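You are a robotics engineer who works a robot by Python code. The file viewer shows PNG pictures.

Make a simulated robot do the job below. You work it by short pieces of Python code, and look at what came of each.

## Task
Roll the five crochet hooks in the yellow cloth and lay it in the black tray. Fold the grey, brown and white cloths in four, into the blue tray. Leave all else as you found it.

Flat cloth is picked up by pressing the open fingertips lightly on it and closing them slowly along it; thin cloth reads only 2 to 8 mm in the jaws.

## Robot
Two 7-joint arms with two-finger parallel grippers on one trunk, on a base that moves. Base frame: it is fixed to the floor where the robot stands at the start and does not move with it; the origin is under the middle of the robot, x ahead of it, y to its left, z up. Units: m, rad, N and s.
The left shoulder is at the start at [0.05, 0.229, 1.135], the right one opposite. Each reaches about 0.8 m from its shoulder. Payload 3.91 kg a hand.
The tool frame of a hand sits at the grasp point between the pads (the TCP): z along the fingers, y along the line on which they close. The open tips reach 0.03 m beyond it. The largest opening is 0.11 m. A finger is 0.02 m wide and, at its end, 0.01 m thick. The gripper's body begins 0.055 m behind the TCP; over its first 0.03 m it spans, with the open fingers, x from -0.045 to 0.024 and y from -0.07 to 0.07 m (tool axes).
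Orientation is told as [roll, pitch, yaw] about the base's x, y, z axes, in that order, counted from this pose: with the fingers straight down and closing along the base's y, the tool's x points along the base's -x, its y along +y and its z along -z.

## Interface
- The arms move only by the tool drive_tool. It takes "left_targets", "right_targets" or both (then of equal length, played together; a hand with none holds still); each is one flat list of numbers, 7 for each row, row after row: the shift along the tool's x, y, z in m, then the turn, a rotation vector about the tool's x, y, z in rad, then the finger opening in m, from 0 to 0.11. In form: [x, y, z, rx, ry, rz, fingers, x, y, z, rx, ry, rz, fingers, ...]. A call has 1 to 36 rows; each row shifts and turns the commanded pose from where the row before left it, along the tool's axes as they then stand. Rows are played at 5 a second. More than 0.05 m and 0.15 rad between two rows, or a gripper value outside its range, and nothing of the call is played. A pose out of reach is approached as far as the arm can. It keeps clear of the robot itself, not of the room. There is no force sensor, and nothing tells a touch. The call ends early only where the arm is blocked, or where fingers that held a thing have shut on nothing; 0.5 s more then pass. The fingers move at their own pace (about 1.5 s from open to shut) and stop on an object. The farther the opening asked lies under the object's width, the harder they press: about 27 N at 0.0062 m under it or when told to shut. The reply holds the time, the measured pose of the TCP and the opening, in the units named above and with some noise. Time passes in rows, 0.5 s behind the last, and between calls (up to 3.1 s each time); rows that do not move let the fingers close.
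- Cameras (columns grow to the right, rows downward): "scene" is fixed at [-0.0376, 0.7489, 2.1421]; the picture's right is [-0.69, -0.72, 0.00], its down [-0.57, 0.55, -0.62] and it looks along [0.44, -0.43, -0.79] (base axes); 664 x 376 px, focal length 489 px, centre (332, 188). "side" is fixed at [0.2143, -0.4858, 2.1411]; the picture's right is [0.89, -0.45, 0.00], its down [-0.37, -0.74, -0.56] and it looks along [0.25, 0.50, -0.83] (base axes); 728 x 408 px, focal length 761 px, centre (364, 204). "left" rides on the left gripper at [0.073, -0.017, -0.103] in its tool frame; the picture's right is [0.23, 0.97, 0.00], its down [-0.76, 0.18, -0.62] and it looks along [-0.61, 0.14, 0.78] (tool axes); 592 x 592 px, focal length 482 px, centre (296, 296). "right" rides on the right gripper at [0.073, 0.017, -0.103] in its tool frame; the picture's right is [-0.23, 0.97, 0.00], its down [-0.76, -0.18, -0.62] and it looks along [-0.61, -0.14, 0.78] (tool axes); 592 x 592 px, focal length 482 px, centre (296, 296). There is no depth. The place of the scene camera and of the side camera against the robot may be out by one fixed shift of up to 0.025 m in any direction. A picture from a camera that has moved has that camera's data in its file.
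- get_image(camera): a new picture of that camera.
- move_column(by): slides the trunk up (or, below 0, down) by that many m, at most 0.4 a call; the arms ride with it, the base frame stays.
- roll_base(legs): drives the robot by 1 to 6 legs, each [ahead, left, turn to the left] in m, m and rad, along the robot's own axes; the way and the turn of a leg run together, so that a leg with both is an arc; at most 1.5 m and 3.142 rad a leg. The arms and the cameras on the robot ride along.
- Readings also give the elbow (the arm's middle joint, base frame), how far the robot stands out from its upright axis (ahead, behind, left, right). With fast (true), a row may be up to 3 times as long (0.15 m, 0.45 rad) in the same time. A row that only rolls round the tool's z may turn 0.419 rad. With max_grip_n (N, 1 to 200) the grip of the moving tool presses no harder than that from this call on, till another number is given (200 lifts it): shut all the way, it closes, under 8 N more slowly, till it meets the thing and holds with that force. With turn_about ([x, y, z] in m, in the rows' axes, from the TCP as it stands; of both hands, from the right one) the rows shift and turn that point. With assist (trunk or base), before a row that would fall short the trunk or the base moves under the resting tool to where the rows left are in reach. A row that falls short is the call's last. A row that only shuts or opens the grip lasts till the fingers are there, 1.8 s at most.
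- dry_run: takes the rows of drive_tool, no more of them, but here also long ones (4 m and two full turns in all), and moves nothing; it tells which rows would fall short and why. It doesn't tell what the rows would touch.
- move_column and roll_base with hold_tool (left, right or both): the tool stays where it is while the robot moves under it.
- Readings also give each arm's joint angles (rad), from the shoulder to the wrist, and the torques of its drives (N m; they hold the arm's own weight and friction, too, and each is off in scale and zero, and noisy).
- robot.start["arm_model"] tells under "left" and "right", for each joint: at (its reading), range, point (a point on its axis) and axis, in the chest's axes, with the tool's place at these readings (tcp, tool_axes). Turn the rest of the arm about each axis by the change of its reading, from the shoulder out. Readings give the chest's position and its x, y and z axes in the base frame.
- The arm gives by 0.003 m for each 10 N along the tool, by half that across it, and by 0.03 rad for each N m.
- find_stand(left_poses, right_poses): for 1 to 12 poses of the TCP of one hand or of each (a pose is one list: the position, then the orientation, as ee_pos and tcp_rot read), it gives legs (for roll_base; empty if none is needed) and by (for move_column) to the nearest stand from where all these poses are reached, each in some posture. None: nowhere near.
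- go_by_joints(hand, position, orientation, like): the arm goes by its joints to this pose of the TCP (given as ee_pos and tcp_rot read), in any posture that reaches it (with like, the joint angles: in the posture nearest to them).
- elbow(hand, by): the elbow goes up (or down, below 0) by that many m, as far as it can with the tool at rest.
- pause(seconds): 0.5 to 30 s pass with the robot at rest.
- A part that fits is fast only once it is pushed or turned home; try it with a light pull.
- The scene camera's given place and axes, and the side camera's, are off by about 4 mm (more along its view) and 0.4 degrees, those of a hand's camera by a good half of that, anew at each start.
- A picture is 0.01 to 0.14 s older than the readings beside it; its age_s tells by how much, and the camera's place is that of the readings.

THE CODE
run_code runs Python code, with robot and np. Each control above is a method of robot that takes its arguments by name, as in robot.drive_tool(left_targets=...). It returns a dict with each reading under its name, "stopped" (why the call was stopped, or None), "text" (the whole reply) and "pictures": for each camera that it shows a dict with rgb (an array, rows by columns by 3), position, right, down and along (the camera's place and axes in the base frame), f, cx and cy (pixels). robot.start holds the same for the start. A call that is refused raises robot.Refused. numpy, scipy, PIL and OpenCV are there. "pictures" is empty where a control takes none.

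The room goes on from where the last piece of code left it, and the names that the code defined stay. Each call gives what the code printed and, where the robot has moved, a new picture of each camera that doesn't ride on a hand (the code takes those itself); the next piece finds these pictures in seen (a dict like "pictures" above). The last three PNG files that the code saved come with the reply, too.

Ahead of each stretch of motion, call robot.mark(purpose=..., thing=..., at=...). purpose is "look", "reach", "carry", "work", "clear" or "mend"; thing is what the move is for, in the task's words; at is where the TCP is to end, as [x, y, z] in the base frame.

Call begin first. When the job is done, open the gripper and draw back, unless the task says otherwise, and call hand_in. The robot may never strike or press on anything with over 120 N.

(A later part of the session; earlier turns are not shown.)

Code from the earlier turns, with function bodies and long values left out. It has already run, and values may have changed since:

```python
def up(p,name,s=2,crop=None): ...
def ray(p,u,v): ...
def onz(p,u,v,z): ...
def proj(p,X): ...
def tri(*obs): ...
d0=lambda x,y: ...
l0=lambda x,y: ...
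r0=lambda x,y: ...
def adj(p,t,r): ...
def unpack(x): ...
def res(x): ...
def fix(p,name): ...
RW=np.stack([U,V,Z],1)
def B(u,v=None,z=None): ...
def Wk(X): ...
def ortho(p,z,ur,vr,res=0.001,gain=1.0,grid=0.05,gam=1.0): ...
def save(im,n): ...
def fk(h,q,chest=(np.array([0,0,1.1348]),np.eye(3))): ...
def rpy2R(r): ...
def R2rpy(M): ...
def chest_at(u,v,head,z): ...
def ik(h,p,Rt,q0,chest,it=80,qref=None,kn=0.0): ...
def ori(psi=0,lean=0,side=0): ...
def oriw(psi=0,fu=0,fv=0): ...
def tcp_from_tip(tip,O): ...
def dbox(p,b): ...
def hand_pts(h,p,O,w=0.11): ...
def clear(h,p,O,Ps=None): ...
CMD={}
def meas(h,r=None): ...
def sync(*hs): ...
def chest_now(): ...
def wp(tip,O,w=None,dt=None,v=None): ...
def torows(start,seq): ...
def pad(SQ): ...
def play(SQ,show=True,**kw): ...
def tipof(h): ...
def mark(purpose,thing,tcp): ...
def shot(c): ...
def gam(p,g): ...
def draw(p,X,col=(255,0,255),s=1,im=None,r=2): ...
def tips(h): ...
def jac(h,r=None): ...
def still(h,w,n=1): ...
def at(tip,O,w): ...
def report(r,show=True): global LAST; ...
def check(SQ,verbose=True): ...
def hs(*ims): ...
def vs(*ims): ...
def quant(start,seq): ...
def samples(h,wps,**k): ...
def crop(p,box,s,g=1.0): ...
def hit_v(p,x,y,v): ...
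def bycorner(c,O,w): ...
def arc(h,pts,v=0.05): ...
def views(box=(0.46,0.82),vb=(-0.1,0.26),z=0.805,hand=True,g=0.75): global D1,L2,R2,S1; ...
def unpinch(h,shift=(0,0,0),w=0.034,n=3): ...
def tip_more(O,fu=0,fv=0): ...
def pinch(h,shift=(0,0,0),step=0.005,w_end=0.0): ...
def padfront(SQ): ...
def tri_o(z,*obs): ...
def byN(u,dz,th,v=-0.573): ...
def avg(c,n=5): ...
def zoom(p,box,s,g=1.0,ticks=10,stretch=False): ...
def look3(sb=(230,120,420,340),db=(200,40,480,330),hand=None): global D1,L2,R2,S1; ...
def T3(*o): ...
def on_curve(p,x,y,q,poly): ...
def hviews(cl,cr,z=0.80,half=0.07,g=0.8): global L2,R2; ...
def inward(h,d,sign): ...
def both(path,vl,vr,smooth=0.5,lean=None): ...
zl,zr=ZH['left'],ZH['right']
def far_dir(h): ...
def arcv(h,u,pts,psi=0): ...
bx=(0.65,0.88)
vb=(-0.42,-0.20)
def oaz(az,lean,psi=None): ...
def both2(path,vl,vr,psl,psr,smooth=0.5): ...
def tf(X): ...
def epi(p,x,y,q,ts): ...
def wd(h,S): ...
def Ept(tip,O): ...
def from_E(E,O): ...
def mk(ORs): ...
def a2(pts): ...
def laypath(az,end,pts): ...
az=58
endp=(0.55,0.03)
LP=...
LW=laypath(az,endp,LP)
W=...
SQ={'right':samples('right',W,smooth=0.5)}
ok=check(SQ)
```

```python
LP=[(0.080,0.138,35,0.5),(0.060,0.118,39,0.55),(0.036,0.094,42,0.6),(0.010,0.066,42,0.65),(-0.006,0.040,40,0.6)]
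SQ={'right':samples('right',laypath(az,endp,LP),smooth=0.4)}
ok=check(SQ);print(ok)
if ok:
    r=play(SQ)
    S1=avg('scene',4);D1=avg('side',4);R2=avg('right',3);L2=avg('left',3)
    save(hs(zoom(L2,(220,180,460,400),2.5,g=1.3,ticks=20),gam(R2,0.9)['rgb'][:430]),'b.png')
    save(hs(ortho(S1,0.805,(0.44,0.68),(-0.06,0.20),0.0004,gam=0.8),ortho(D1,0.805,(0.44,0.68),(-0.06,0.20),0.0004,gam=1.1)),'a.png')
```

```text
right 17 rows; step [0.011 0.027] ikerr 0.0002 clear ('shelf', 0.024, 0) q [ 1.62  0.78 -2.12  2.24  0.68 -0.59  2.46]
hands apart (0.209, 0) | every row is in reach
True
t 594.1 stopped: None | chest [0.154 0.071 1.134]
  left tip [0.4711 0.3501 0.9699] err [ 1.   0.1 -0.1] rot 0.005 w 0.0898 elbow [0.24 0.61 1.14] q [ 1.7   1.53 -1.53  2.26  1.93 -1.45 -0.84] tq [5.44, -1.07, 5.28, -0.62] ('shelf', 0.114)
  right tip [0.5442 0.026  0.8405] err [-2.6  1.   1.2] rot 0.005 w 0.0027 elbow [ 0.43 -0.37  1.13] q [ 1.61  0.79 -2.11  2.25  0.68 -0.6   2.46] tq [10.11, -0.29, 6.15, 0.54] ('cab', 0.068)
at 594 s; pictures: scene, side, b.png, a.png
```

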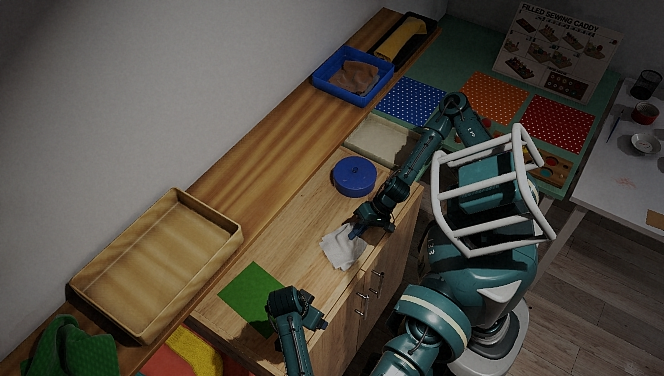

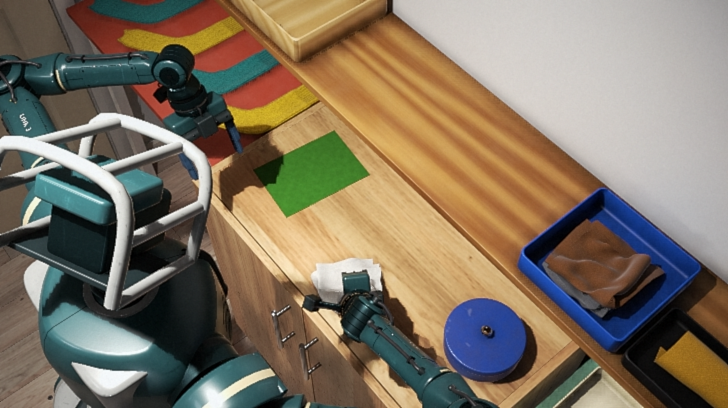

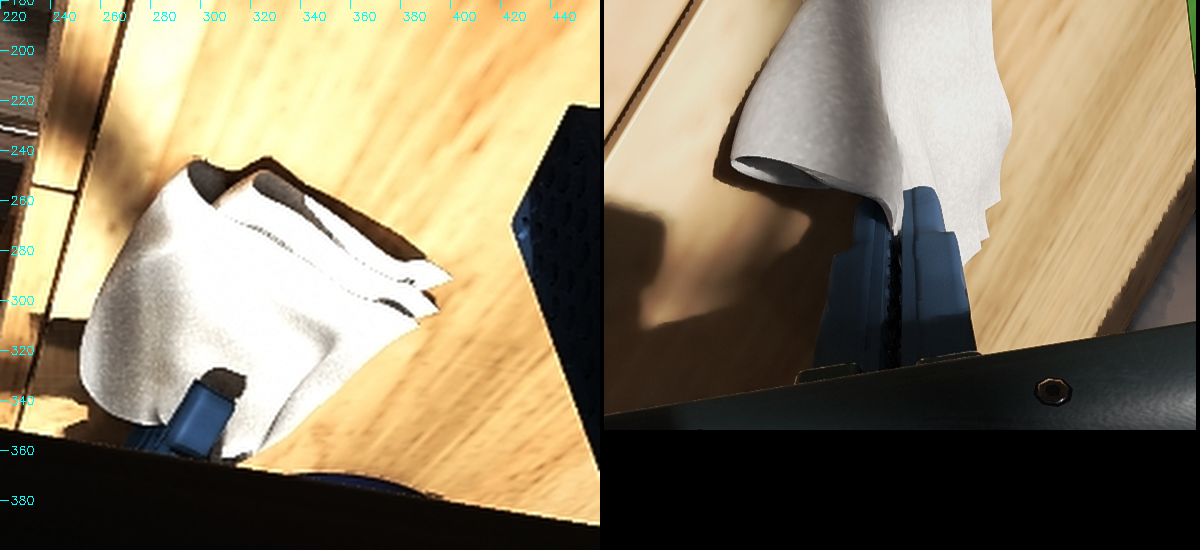

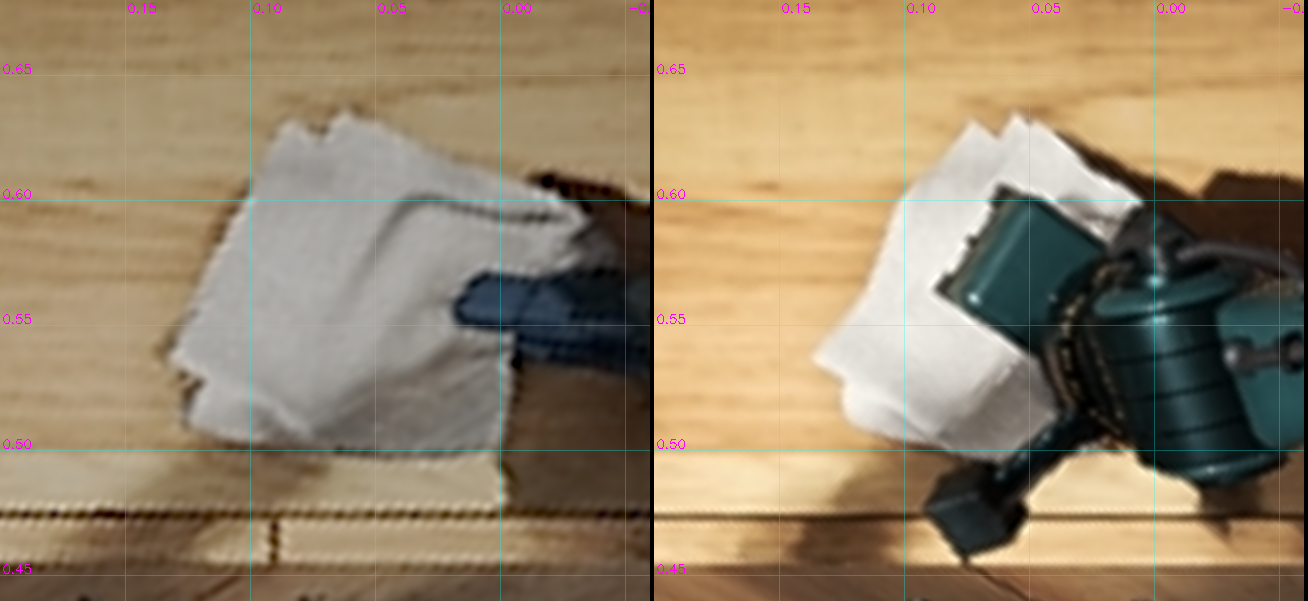

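```python
LP=[(-0.013,0.024,38,0.5),(-0.016,0.012,37,0.5)]
SQ={'right':samples('right',laypath(az,endp,LP),smooth=0.3)}
ok=check(SQ);print(ok)
if ok:
    r=play(SQ)
    S1=avg('scene',6);D1=avg('side',6);R2=avg('right',3);L2=avg('left',4)
    save(hs(zoom(L2,(230,220,420,380),4,g=1.6,ticks=20),gam(R2,0.9)['rgb'][:430]),'b.png')
    save(hs(ortho(S1,0.805,(0.44,0.68),(-0.08,0.18),0.0004,gam=0.8),ortho(D1,0.805,(0.44,0.68),(-0.08,0.18),0.0004,gam=1.1)),'a.png')
```

```text
right 7 rows; step [0.006 0.012] ikerr 0.0 clear ('cab', 0.044, 6) q [ 1.58  0.77 -2.15  2.2   0.67 -0.6   2.45]
hands apart (0.323, 0) | every row is in reach
True
t 595.9 stopped: None | chest [0.154 0.071 1.136]
  left tip [0.471  0.3502 0.9697] err [ 0.9  0.2 -0.3] rot 0.005 w 0.0898 elbow [0.24 0.61 1.14] q [ 1.69  1.53 -1.54  2.26  1.93 -1.45 -0.84] tq [5.78, -1.4, 5.42, -0.8] ('shelf', 0.115)
  right tip [0.5398 0.0174 0.8129] err [-1.7  0.8  1.6] rot 0.007 w 0.0027 elbow [ 0.44 -0.36  1.13] q [ 1.58  0.77 -2.15  2.21  0.66 -0.6   2.46] tq [10.6, -0.58, 5.66, 0.69] ('cab', 0.046)
at 596 s; pictures: scene, side, b.png, a.png
```

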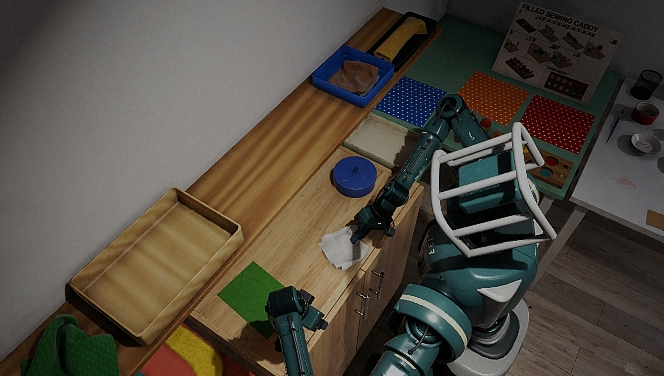

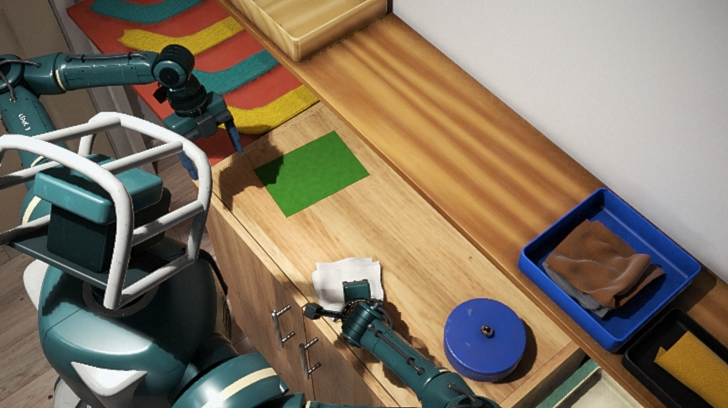

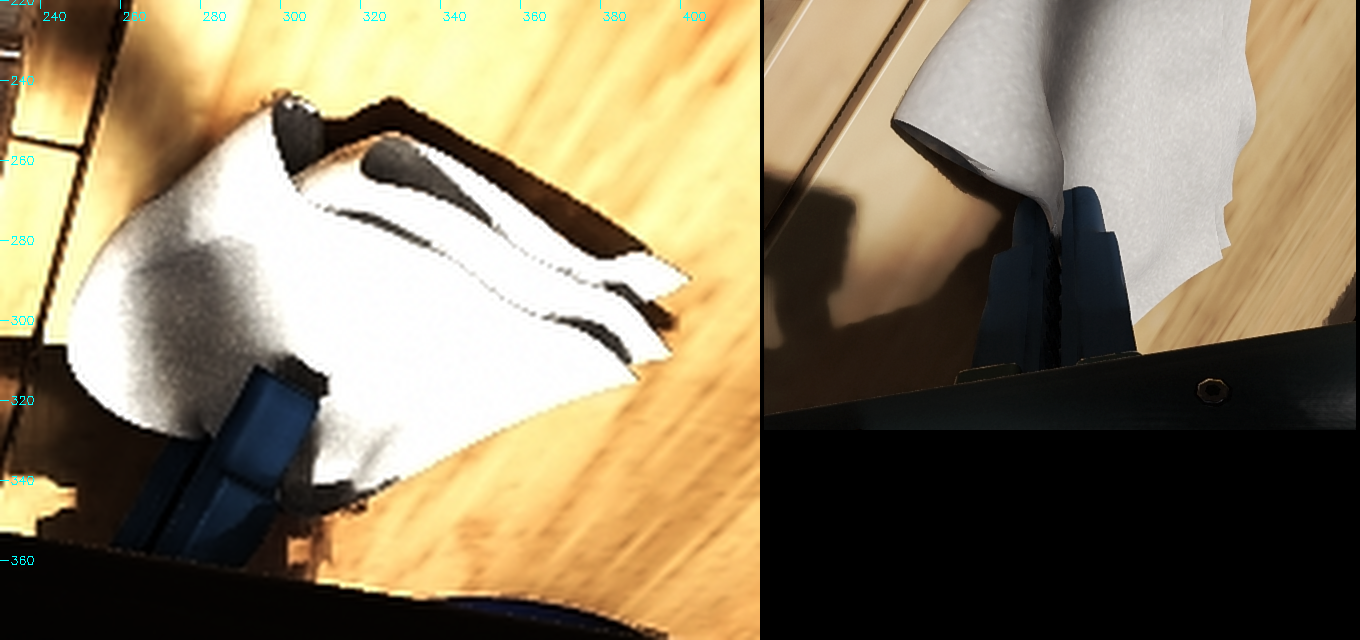

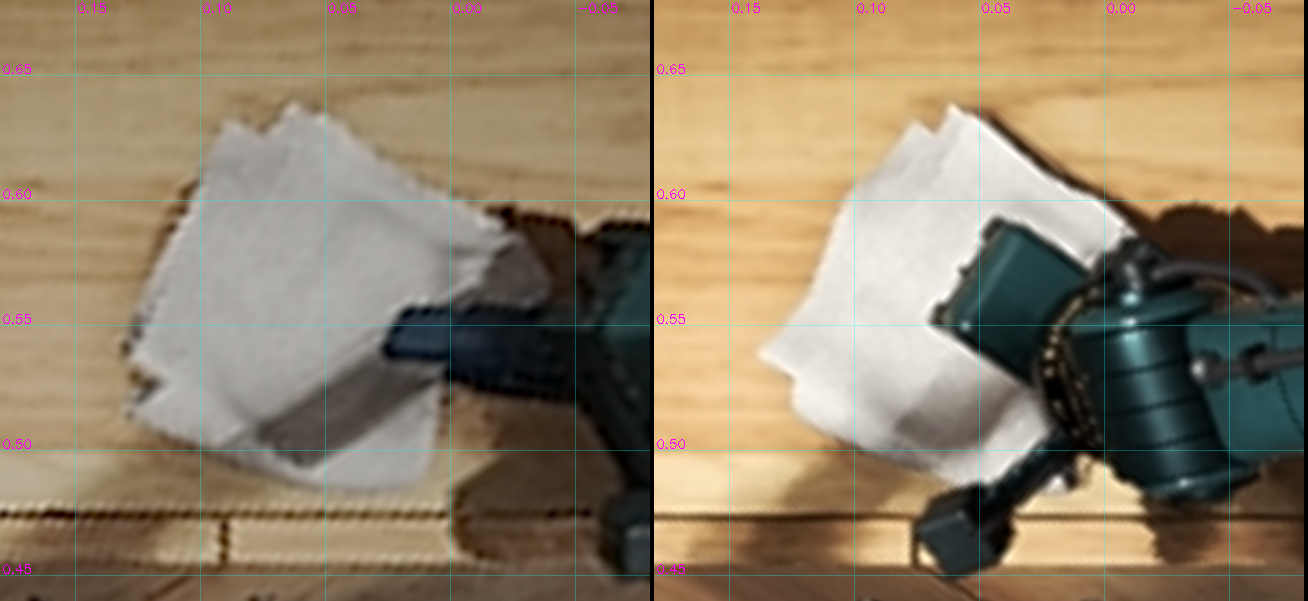

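```python
LP=[(0.0,0.045,37,0.6),(0.03,0.095,34,0.7),(0.045,0.15,28,0.7),(0.035,0.19,25,0.5)]
SQ={'right':samples('right',laypath(az,endp,LP),smooth=0.4)}
ok=check(SQ);print(ok)
if ok:
    mark('carry','white cloth',tcp_from_tip(np.array([0.722,-0.307,1.17]),oriw(-90,37,0)))
    r=play(SQ)
    S1=avg('scene',3);D1=avg('side',3);R2=avg('right',2)
    c=proj(S1,B(0.57,0.07,0.91)).astype(int);d=proj(D1,B(0.57,0.07,0.91)).astype(int)
    save(hs(zoom(S1,(c[0]-40,c[1]-40,c[0]+40,c[1]+40),7,g=0.8),zoom(D1,(d[0]-70,max(0,d[1]-70),d[0]+70,d[1]+70),4,ticks=20),gam(R2,0.9)['rgb'][:430,:420]),'a.png')
```

```text
right 15 rows; step [0.016 0.029] ikerr 0.0002 clear ('shelf', 0.035, 14) q [ 2.11  0.53 -1.98  2.06  1.74 -0.87  2.03]
hands apart (0.24, 11) | every row is in reach
True
t 599.4 stopped: None | chest [0.154 0.071 1.135]
  left tip [0.4712 0.3501 0.97  ] err [1.1 0.1 0. ] rot 0.005 w 0.0898 elbow [0.24 0.61 1.14] q [ 1.69  1.53 -1.54  2.26  1.93 -1.45 -0.84] tq [5.63, -1.49, 5.23, -0.54] ('shelf', 0.114)
  right tip [0.5657 0.0607 0.9908] err [-2.9  1.   1.5] rot 0.004 w 0.0027 elbow [ 0.45 -0.3   1.27] q [ 2.11  0.53 -1.96  2.07  1.73 -0.88  2.04] tq [10.57, -0.73, 6.35, -2.9] ('shelf', 0.038)
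at 600 s; pictures: scene, side, a.png
```

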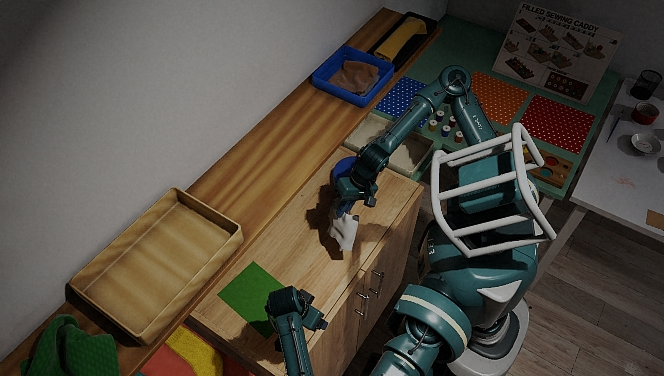

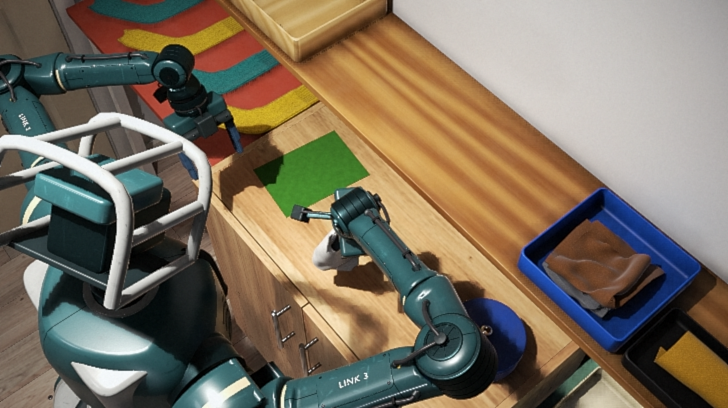

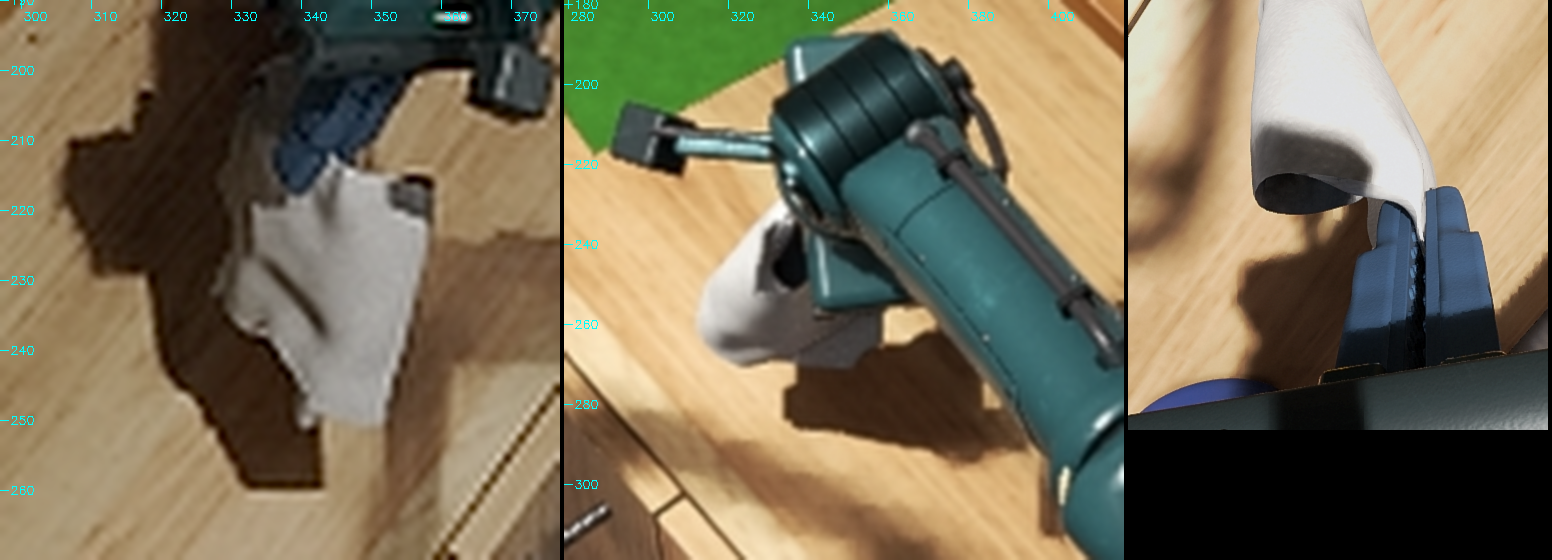

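```python
W=[wp((0.55,-0.02,1.11),oriw(-44,15,15),dt=1.0),
   wp((0.553,-0.125,1.235),oriw(-60,21,8),dt=1.1),
   wp((0.585,-0.225,1.33),oriw(-77,32,2),dt=1.0),
   wp((0.665,-0.29,1.358),oriw(-88,39,0),dt=0.9),
   wp((0.755,-0.307,1.345),oriw(-90,42,0),dt=0.8),
   wp((0.810,-0.3085,1.312),oriw(-90,43,0),dt=0.8)]
SQ={'right':samples('right',W,smooth=0.5)}
ok=check(SQ);print(ok,wd('right',SQ['right']))
if ok:
    r=play(SQ)
    S1=avg('scene',4);D1=avg('side',4);R2=avg('right',2)
    save(gam(R2,0.8)['rgb'][:420],'b.png')
    save(hs(zoom(S1,(305,0,405,110),6.5,g=0.7),zoom(D1,(515,130,715,355),3.2,g=0.8,ticks=20)),'c.png')
```

```text
right 31 rows; step [0.029 0.067] ikerr 0.0002 clear ('shelf', 0.035, 0) q [ 2.32  0.58 -1.91  0.69  1.84 -1.36  1.65]
hands apart (0.248, 0) | every row is in reach
True [0.347, 0.342, 0.354, 0.381, 0.418, 0.456, 0.493, 0.529, 0.561, 0.579, 0.587]
t 606.1 stopped: None | chest [0.154 0.071 1.136]
  left tip [0.4712 0.3502 0.9698] err [ 1.1  0.2 -0.2] rot 0.005 w 0.0898 elbow [0.24 0.61 1.14] q [ 1.69  1.53 -1.54  2.26  1.93 -1.45 -0.84] tq [5.21, -1.16, 5.3, -0.7] ('shelf', 0.114)
  right tip [ 0.8091 -0.3063  1.3134] err [-0.7  2.   1.6] rot 0.01 w 0.0027 elbow [ 0.41 -0.31  1.31] q [ 2.31  0.58 -1.86  0.69  1.8  -1.38  1.65] tq [12.98, -4.12, 4.49, -2.2] ('wall', 0.088)
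at 607 s; pictures: scene, side, b.png, c.png
```

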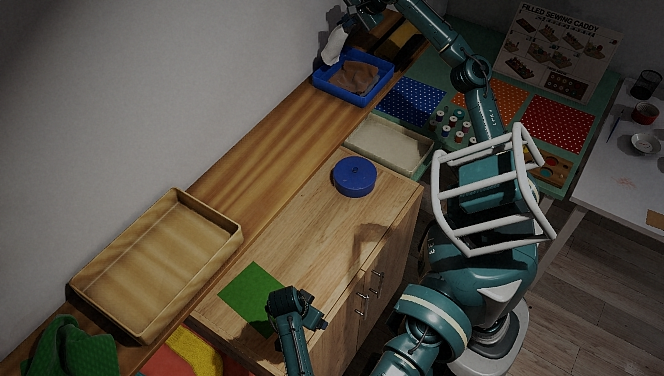

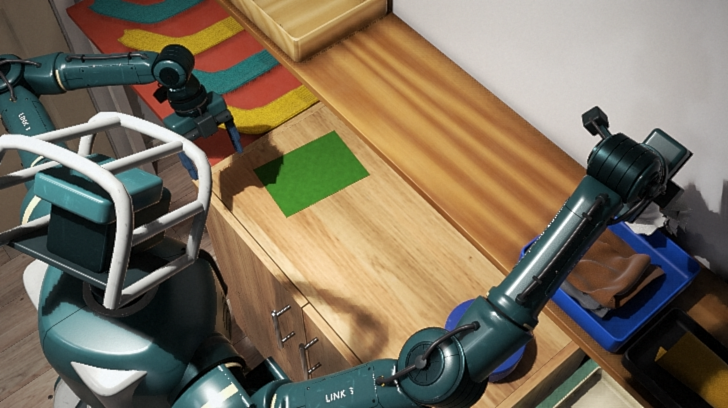

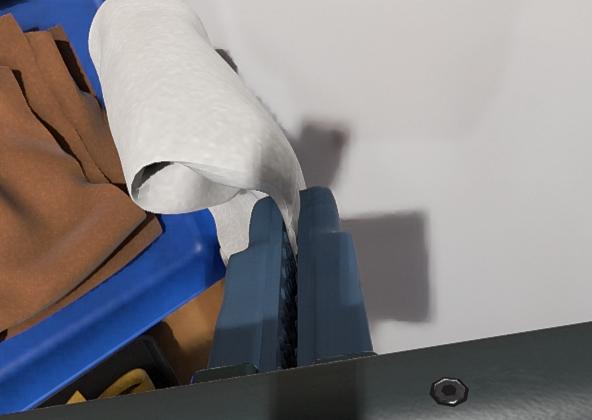

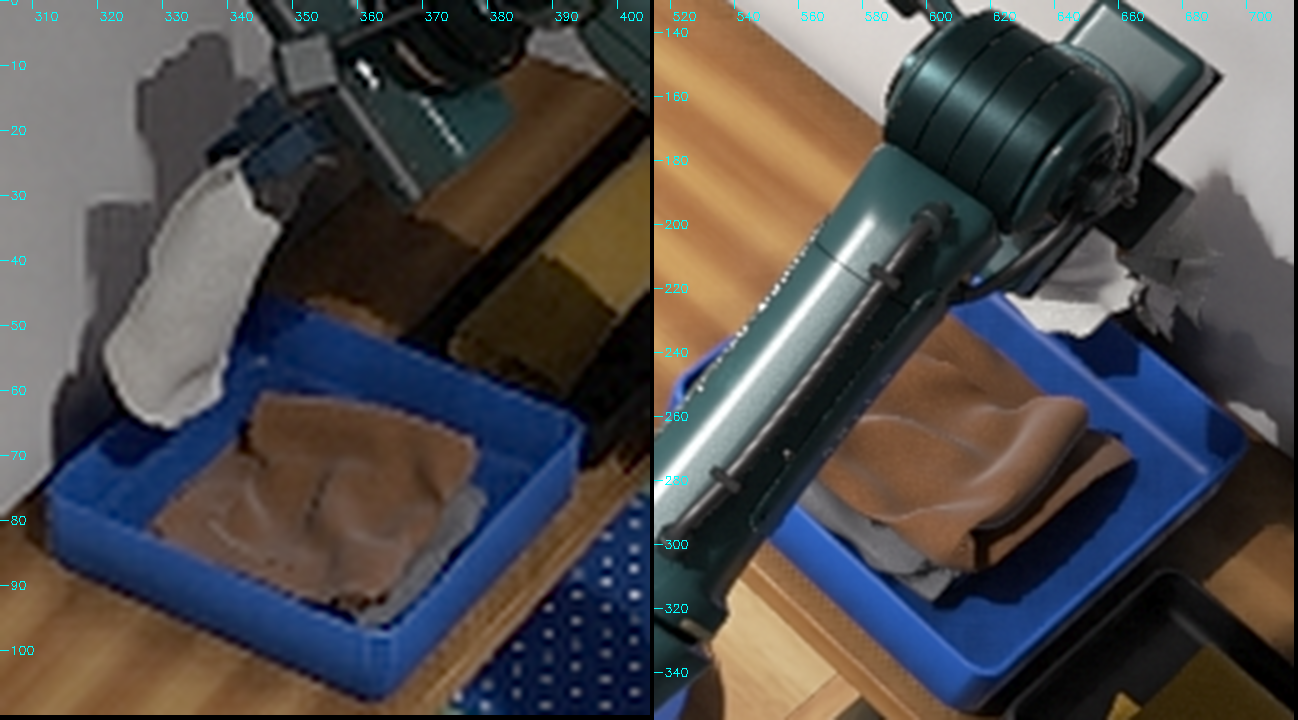

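```python
TP=[(0.807,1.292,43,0.4),(0.794,1.272,43,0.45),(0.773,1.249,43,0.55),(0.748,1.222,42,0.65),(0.732,1.197,40,0.55),(0.725,1.181,38,0.45),(0.722,1.170,37,0.45)]
SQ={'right':samples('right',[wp((u,-0.3085,z),oriw(-90,fu,0),dt=dt) for u,z,fu,dt in TP],smooth=0.4)}
ok=check(SQ);print(ok,wd('right',SQ['right']))
if ok:
    r=play(SQ)
    S1=avg('scene',6);D1=avg('side',6);R2=avg('right',3)
    save(gam(R2,0.8)['rgb'][:420],'b.png')
    save(hs(zoom(S1,(305,15,405,115),6.5,g=0.7),zoom(D1,(515,160,715,360),3.3,g=0.8,ticks=20)),'c.png')
    save(hs(ortho(S1,1.17,bx,vb,0.0005,gam=0.6),ortho(D1,1.17,bx,vb,0.0005,gam=0.8)),'a.png')
```

```text
right 20 rows; step [0.011 0.015] ikerr 0.0002 clear ('blue', 0.05, 19) q [ 2.36  1.06 -1.97  1.55  1.65 -1.29  2.03]
hands apart (0.594, 19) | every row is in reach
True [0.585, 0.565, 0.535, 0.507, 0.483, 0.47, 0.465]
t 611.0 stopped: None | chest [0.154 0.071 1.135]
  left tip [0.4711 0.3502 0.9698] err [ 1.   0.2 -0.2] rot 0.005 w 0.0898 elbow [0.24 0.61 1.14] q [ 1.69  1.53 -1.54  2.26  1.93 -1.45 -0.84] tq [5.32, -1.14, 5.28, -0.55] ('shelf', 0.114)
  right tip [ 0.7206 -0.3068  1.1713] err [-1.4  1.6  1.3] rot 0.006 w 0.0027 elbow [ 0.33 -0.42  1.25] q [ 2.39  1.06 -2.01  1.55  1.67 -1.28  2.03] tq [10.36, -4.97, 6.43, -2.63] ('blue', 0.052)
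at 611 s; pictures: scene, side, b.png, c.png, a.png
```

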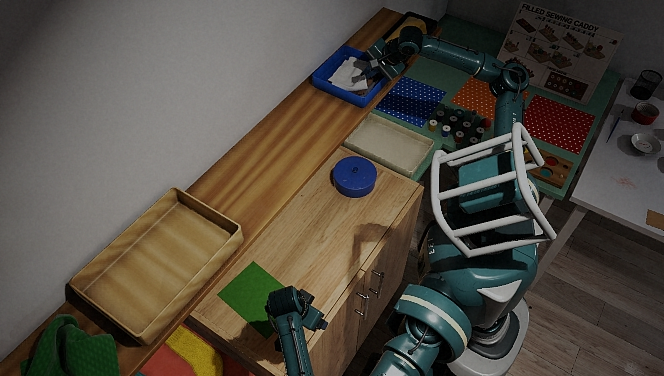

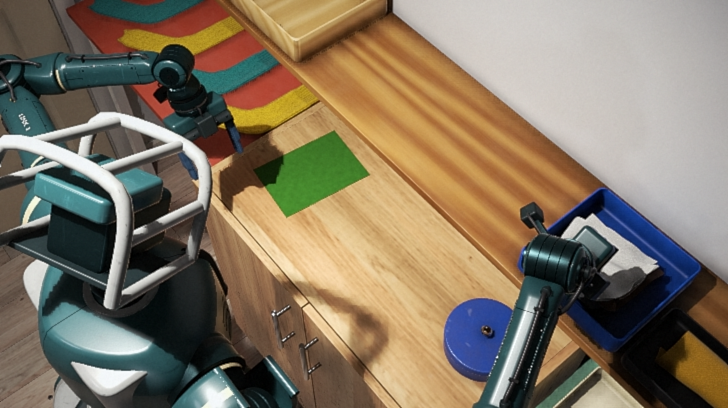

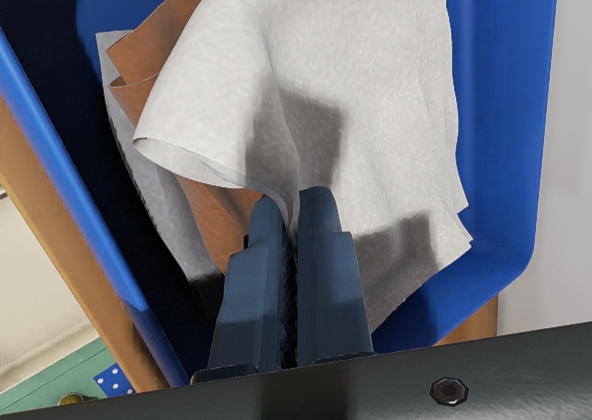

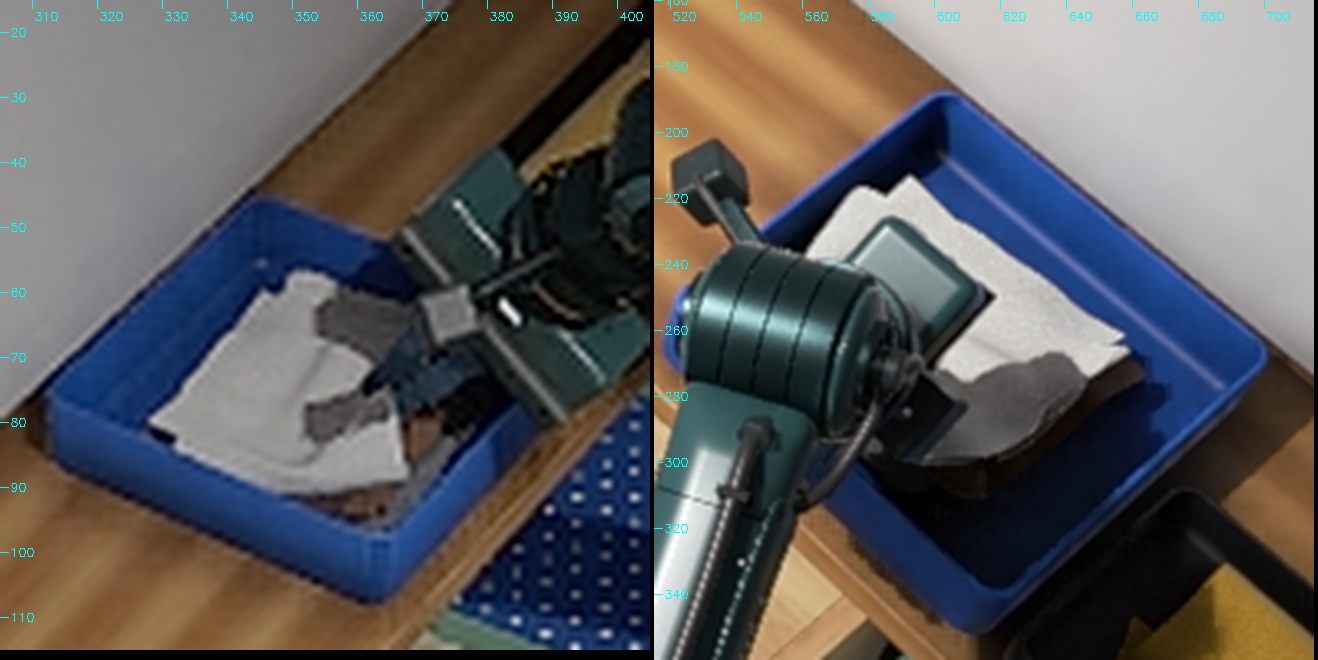

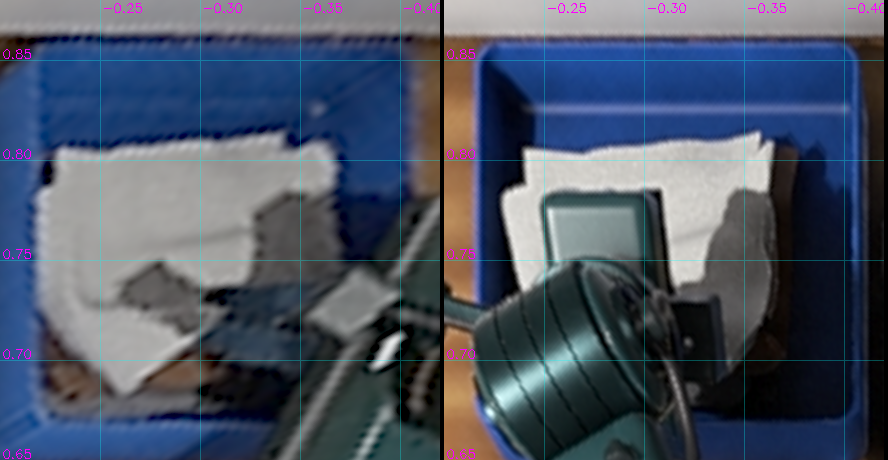

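```python
tr=tipof('right');Or=CMD['right'][1];yr=Or[:,1]*np.sign(Or[0,1])
tr1=tr+0.009*yr
WR=[wp(tr1,Or,0.021,dt=0.7),wp(tr1+np.array([-0.026,0,0.008]),Or,0.021,dt=0.7),
    wp(tr1+np.array([-0.047,0,0.04]),Or,0.024,dt=0.6),
    wp((0.625,-0.33,1.275),oriw(-90,32,0),0.07,dt=0.9),wp((0.56,-0.36,1.29),oriw(-90,26,0),0.09,dt=0.8)]
SQ={'right':samples('right',WR,smooth=0.3)}
ok=check(SQ);print(ok,wd('right',SQ['right']))
if ok:
    mark('clear','white cloth',SQ['right'][-1][0])
    r=play(SQ)
    S1=avg('scene',6);D1=avg('side',6);R2=avg('right',3)
    save(gam(R2,0.8)['rgb'][:420],'b.png')
    save(hs(zoom(S1,(305,15,405,115),6.5,g=0.7),zoom(D1,(515,160,715,360),3.3,g=0.8,ticks=20)),'c.png')
    save(hs(ortho(S1,1.17,bx,vb,0.0005,gam=0.6),ortho(D1,1.17,bx,vb,0.0005,gam=0.8)),'a.png')
```

```text
right 20 rows; step [0.019 0.026] ikerr 0.0002 clear ('blue', 0.05, 0) q [ 2.75  1.13 -1.91  1.45  1.84 -1.92  1.89]
hands apart (0.594, 0) | every row is in reach
True [0.465, 0.472, 0.459, 0.455, 0.465, 0.479, 0.482]
t 615.4 stopped: None | chest [0.154 0.071 1.136]
  left tip [0.4711 0.3501 0.9699] err [ 1.   0.1 -0.1] rot 0.005 w 0.0898 elbow [0.24 0.61 1.14] q [ 1.69  1.53 -1.54  2.26  1.93 -1.45 -0.84] tq [5.45, -1.1, 5.23, -0.45] ('shelf', 0.114)
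  right tip [ 0.5584 -0.3591  1.2919] err [-1.6  0.8  1.8] rot 0.005 w 0.0891 elbow [ 0.27 -0.43  1.27] q [ 2.75  1.13 -1.9   1.46  1.84 -1.93  1.89] tq [6.72, -7.44, 4.98, -2.1] ('blue', 0.239)
at 615 s; pictures: scene, side, b.png, c.png, a.png
```

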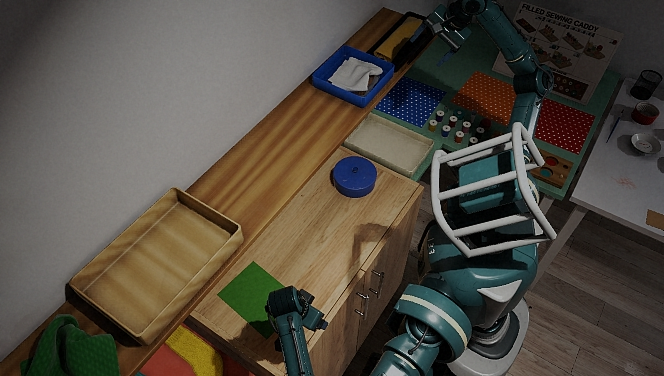

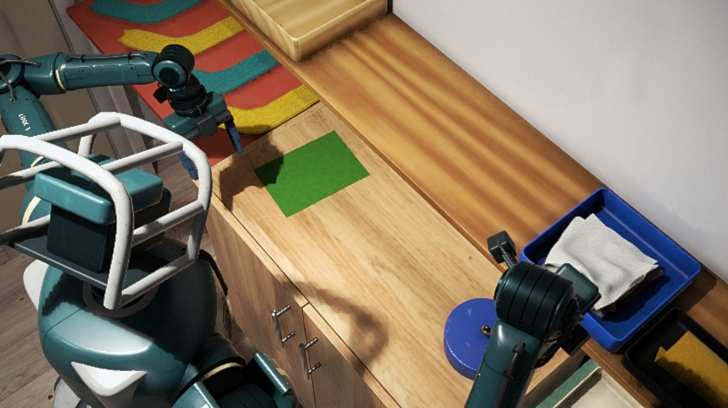

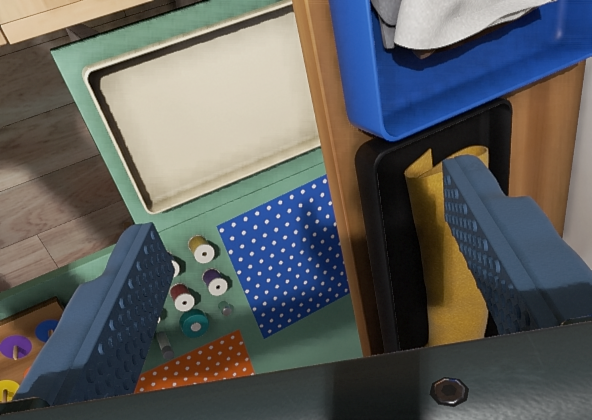

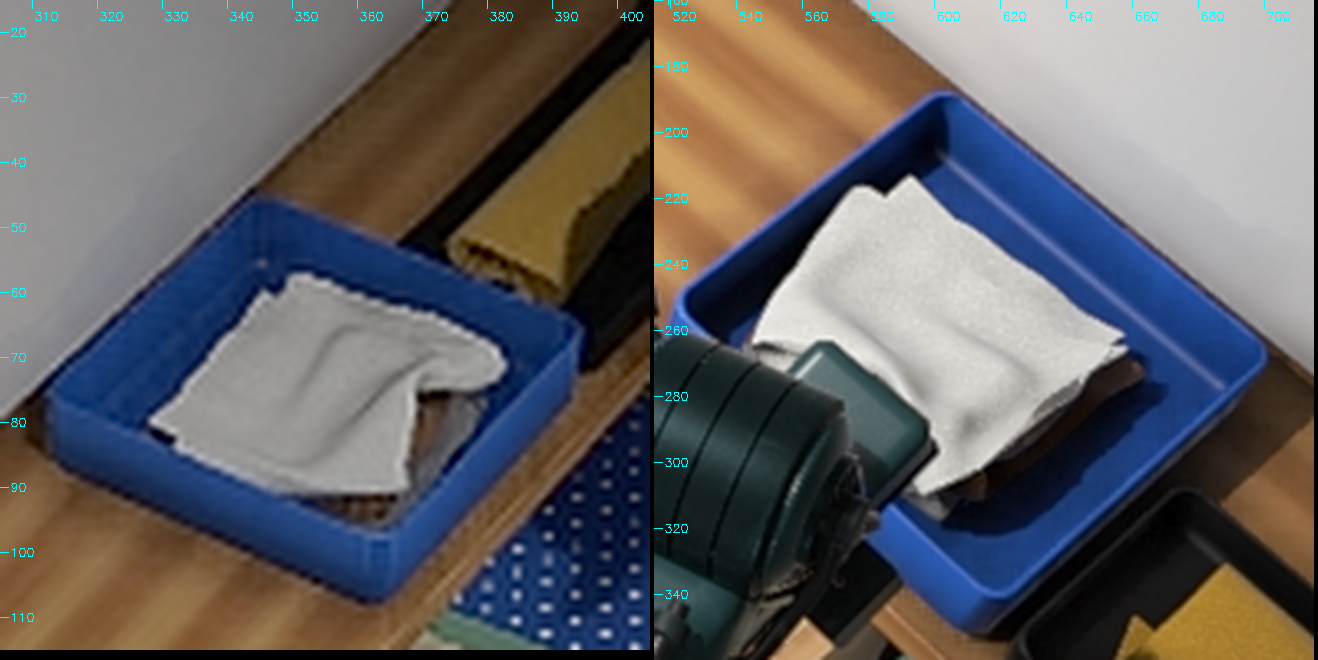

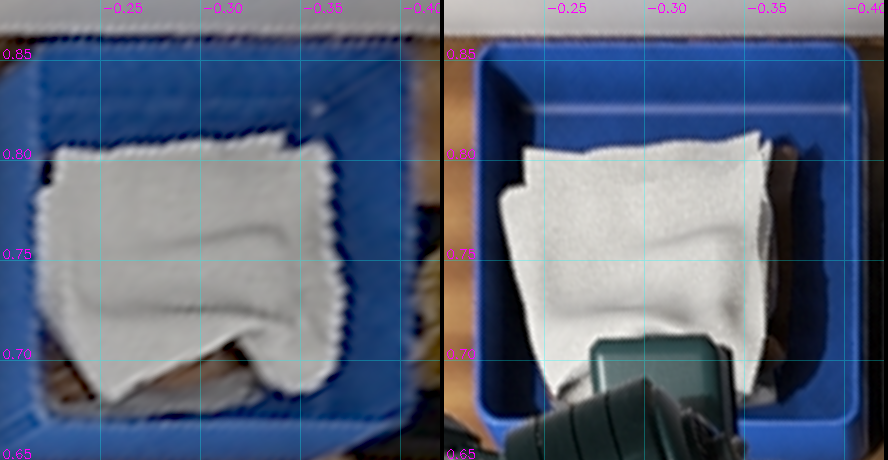

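```python
S1=avg('scene',12);D1=avg('side',10);R2=avg('right',4)
save(hs(zoom(S1,(322,48,392,105),13,g=0.7,ticks=10),zoom(D1,(535,205,670,330),6,g=1.2,ticks=10)),'a.png')
save(zoom(R2,(330,0,592,150),4,g=0.8,ticks=20),'b.png')
print(epi(S1,369,72,D1,np.arange(1.47,1.56,0.01)))
```

```text
[([0.686, -0.267, 1.227], [560.7, 247.9]), ([0.689, -0.274, 1.221], [565.2, 252.0]), ([0.693, -0.281, 1.215], [569.7, 256.1]), ([0.697, -0.287, 1.209], [574.1, 260.1]), ([0.7, -0.294, 1.203], [578.5, 264.2]), ([0.704, -0.301, 1.196], [582.9, 268.1]), ([0.708, -0.308, 1.19], [587.2, 272.1]), ([0.712, -0.315, 1.184], [591.5, 276.1]), ([0.715, -0.322, 1.178], [595.8, 280.0]), ([0.719, -0.329, 1.171], [600.1, 283.9])]
at 615 s; pictures: a.png, b.png
```

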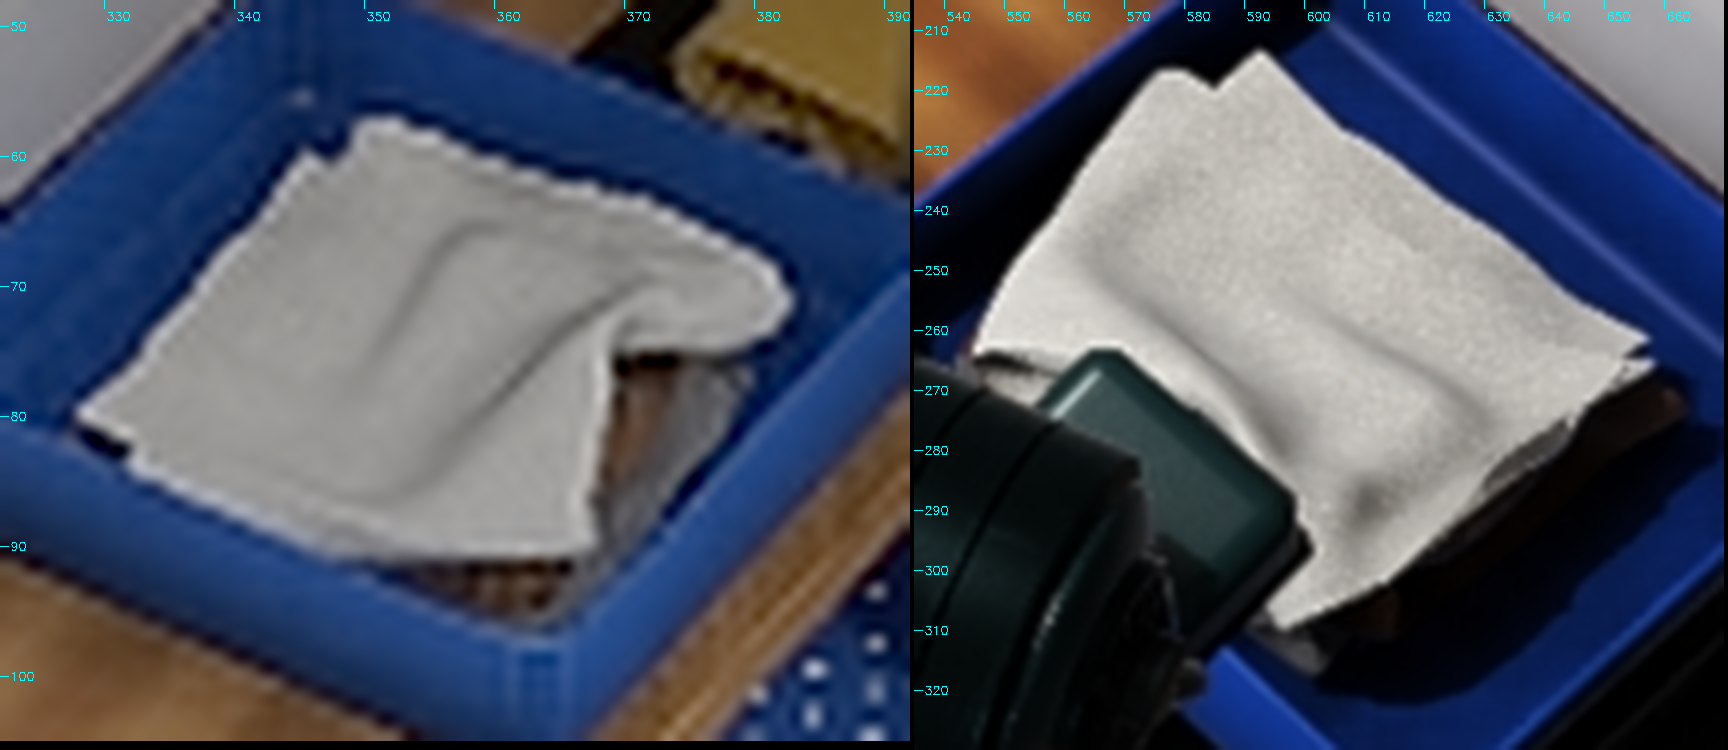

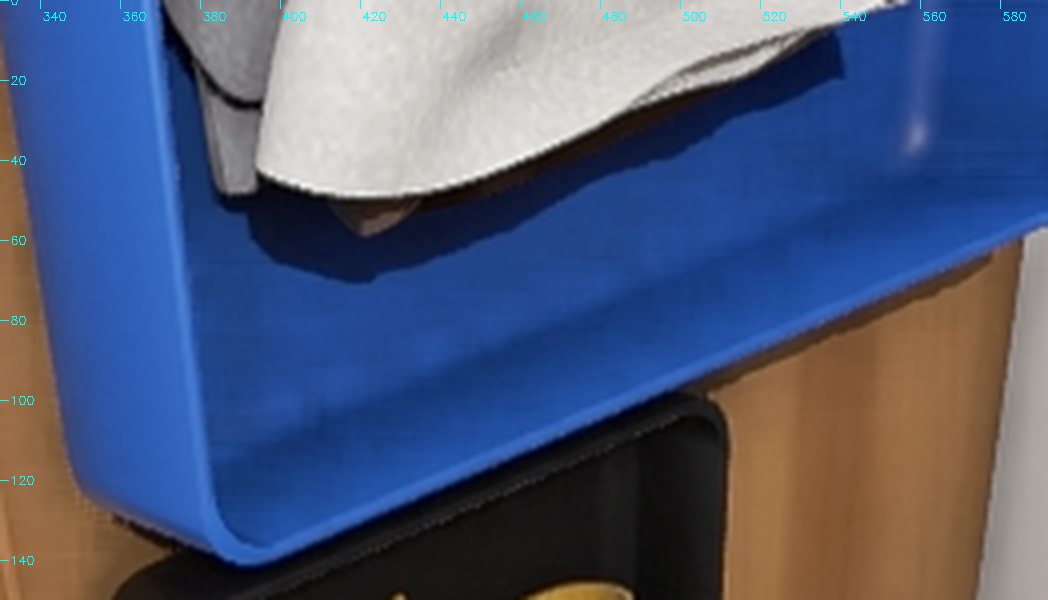

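```python
WR=[wp((0.63,-0.315,1.27),oriw(-90,34,0),0.045,dt=0.9),wp((0.70,-0.292,1.245),oriw(-90,38,0),0.014,dt=0.9)]
SQ={'right':samples('right',WR,smooth=0.4)}
ok=check(SQ);print(ok)
if ok:
    mark('mend','white cloth',SQ['right'][-1][0])
    r=play(SQ)
    S1=avg('scene',6);R2=avg('right',3)
    save(hs(gam(R2,0.85)['rgb'][:400],zoom(S1,(322,40,392,105),6.2,g=0.7,ticks=10)),'b.png')
    print(epi(S1,369,72,R2,np.arange(1.48,1.56,0.01)))
```

```text
right 11 rows; step [0.018 0.031] ikerr 0.0002 clear ('blue', 0.121, 10) q [ 2.49  0.98 -1.94  1.48  1.73 -1.43  2.03]
hands apart (0.601, 10) | every row is in reach
True
t 618.1 stopped: None | chest [0.154 0.071 1.134]
  left tip [0.4712 0.3501 0.9698] err [ 1.1  0.1 -0.2] rot 0.005 w 0.0898 elbow [0.24 0.61 1.14] q [ 1.69  1.53 -1.54  2.26  1.93 -1.45 -0.84] tq [5.28, -1.33, 5.16, -0.56] ('shelf', 0.114)
  right tip [ 0.6994 -0.2905  1.2465] err [-0.6  1.4  1.6] rot 0.004 w 0.0142 elbow [ 0.32 -0.4   1.28] q [ 2.51  0.97 -1.96  1.47  1.74 -1.43  2.03] tq [9.79, -5.4, 5.97, -2.72] ('blue', 0.123)
[([0.689, -0.274, 1.221], [210.1, 167.8]), ([0.693, -0.281, 1.215], [217.3, 178.2]), ([0.697, -0.287, 1.209], [223.7, 187.4]), ([0.7, -0.294, 1.203], [229.4, 195.7]), ([0.704, -0.301, 1.196], [234.5, 203.1]), ([0.708, -0.308, 1.19], [239.1, 209.8]), ([0.712, -0.315, 1.184], [243.3, 215.9]), ([0.715, -0.322, 1.178], [247.2, 221.4]), ([0.719, -0.329, 1.171], [250.7, 226.5])]
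at 618 s; pictures: scene, side, b.png
```

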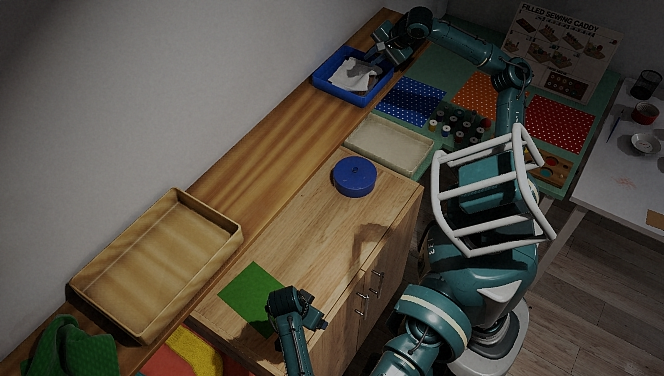

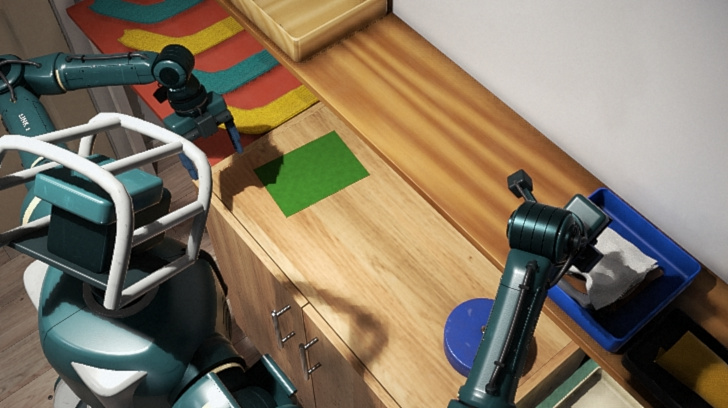

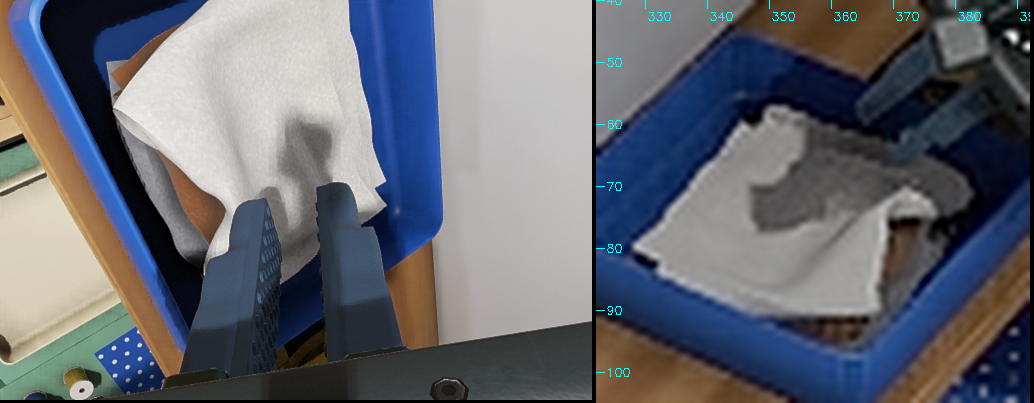

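```python
Os=oriw(-90,40,0)
WR=[wp((0.724,-0.304,1.212),Os,0.003,dt=0.8),wp((0.713,-0.305,1.180),Os,0.003,dt=0.7),wp((0.702,-0.305,1.165),Os,0.003,dt=0.6),
    wp((0.701,-0.305,1.1645),Os,0.003,dt=0.3),wp((0.697,-0.303,1.20),Os,0.003,dt=0.6),wp((0.66,-0.275,1.25),oriw(-90,42,0),0.04,dt=0.8),wp((0.575,-0.245,1.245),oriw(-90,46,0),0.09,dt=0.9)]
SQ={'right':samples('right',WR,smooth=0.3)}
ok=check(SQ);print(ok,wd('right',SQ['right']))
if ok:
    mark('mend','white cloth',WR[2]['p'])
    r=play(SQ)
    S1=avg('scene',8);D1=avg('side',8);R2=avg('right',3)
    save(gam(R2,0.8)['rgb'][:420],'b.png')
    save(hs(zoom(S1,(305,35,405,115),7.5,g=0.7),zoom(D1,(515,180,715,360),3.5,g=0.9,ticks=20)),'c.png')
    save(hs(ortho(S1,1.167,bx,vb,0.0005,gam=0.6),ortho(D1,1.167,bx,vb,0.0005,gam=0.8)),'a.png')
```

```text
right 25 rows; step [0.02  0.016] ikerr 0.0002 clear ('blue', 0.057, 10) q [ 2.74  1.24 -1.89  2.06  1.69 -1.54  2.36]
hands apart (0.542, 24) | every row is in reach
True [0.477, 0.475, 0.458, 0.44, 0.434, 0.444, 0.434, 0.389, 0.349]
t 623.5 stopped: None | chest [0.154 0.071 1.135]
  left tip [0.4711 0.3501 0.9699] err [ 1.   0.1 -0.1] rot 0.005 w 0.0898 elbow [0.24 0.61 1.14] q [ 1.69  1.53 -1.54  2.26  1.93 -1.45 -0.84] tq [5.3, -1.0, 5.21, -0.58] ('shelf', 0.114)
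  right tip [ 0.5734 -0.2446  1.2467] err [-1.6  0.4  1.7] rot 0.004 w 0.0869 elbow [ 0.26 -0.45  1.24] q [ 2.65  1.25 -1.78  2.06  1.67 -1.58  2.37] tq [6.52, -6.08, 4.84, -3.67] ('blue', 0.203)
at 623 s; pictures: scene, side, b.png, c.png, a.png
```

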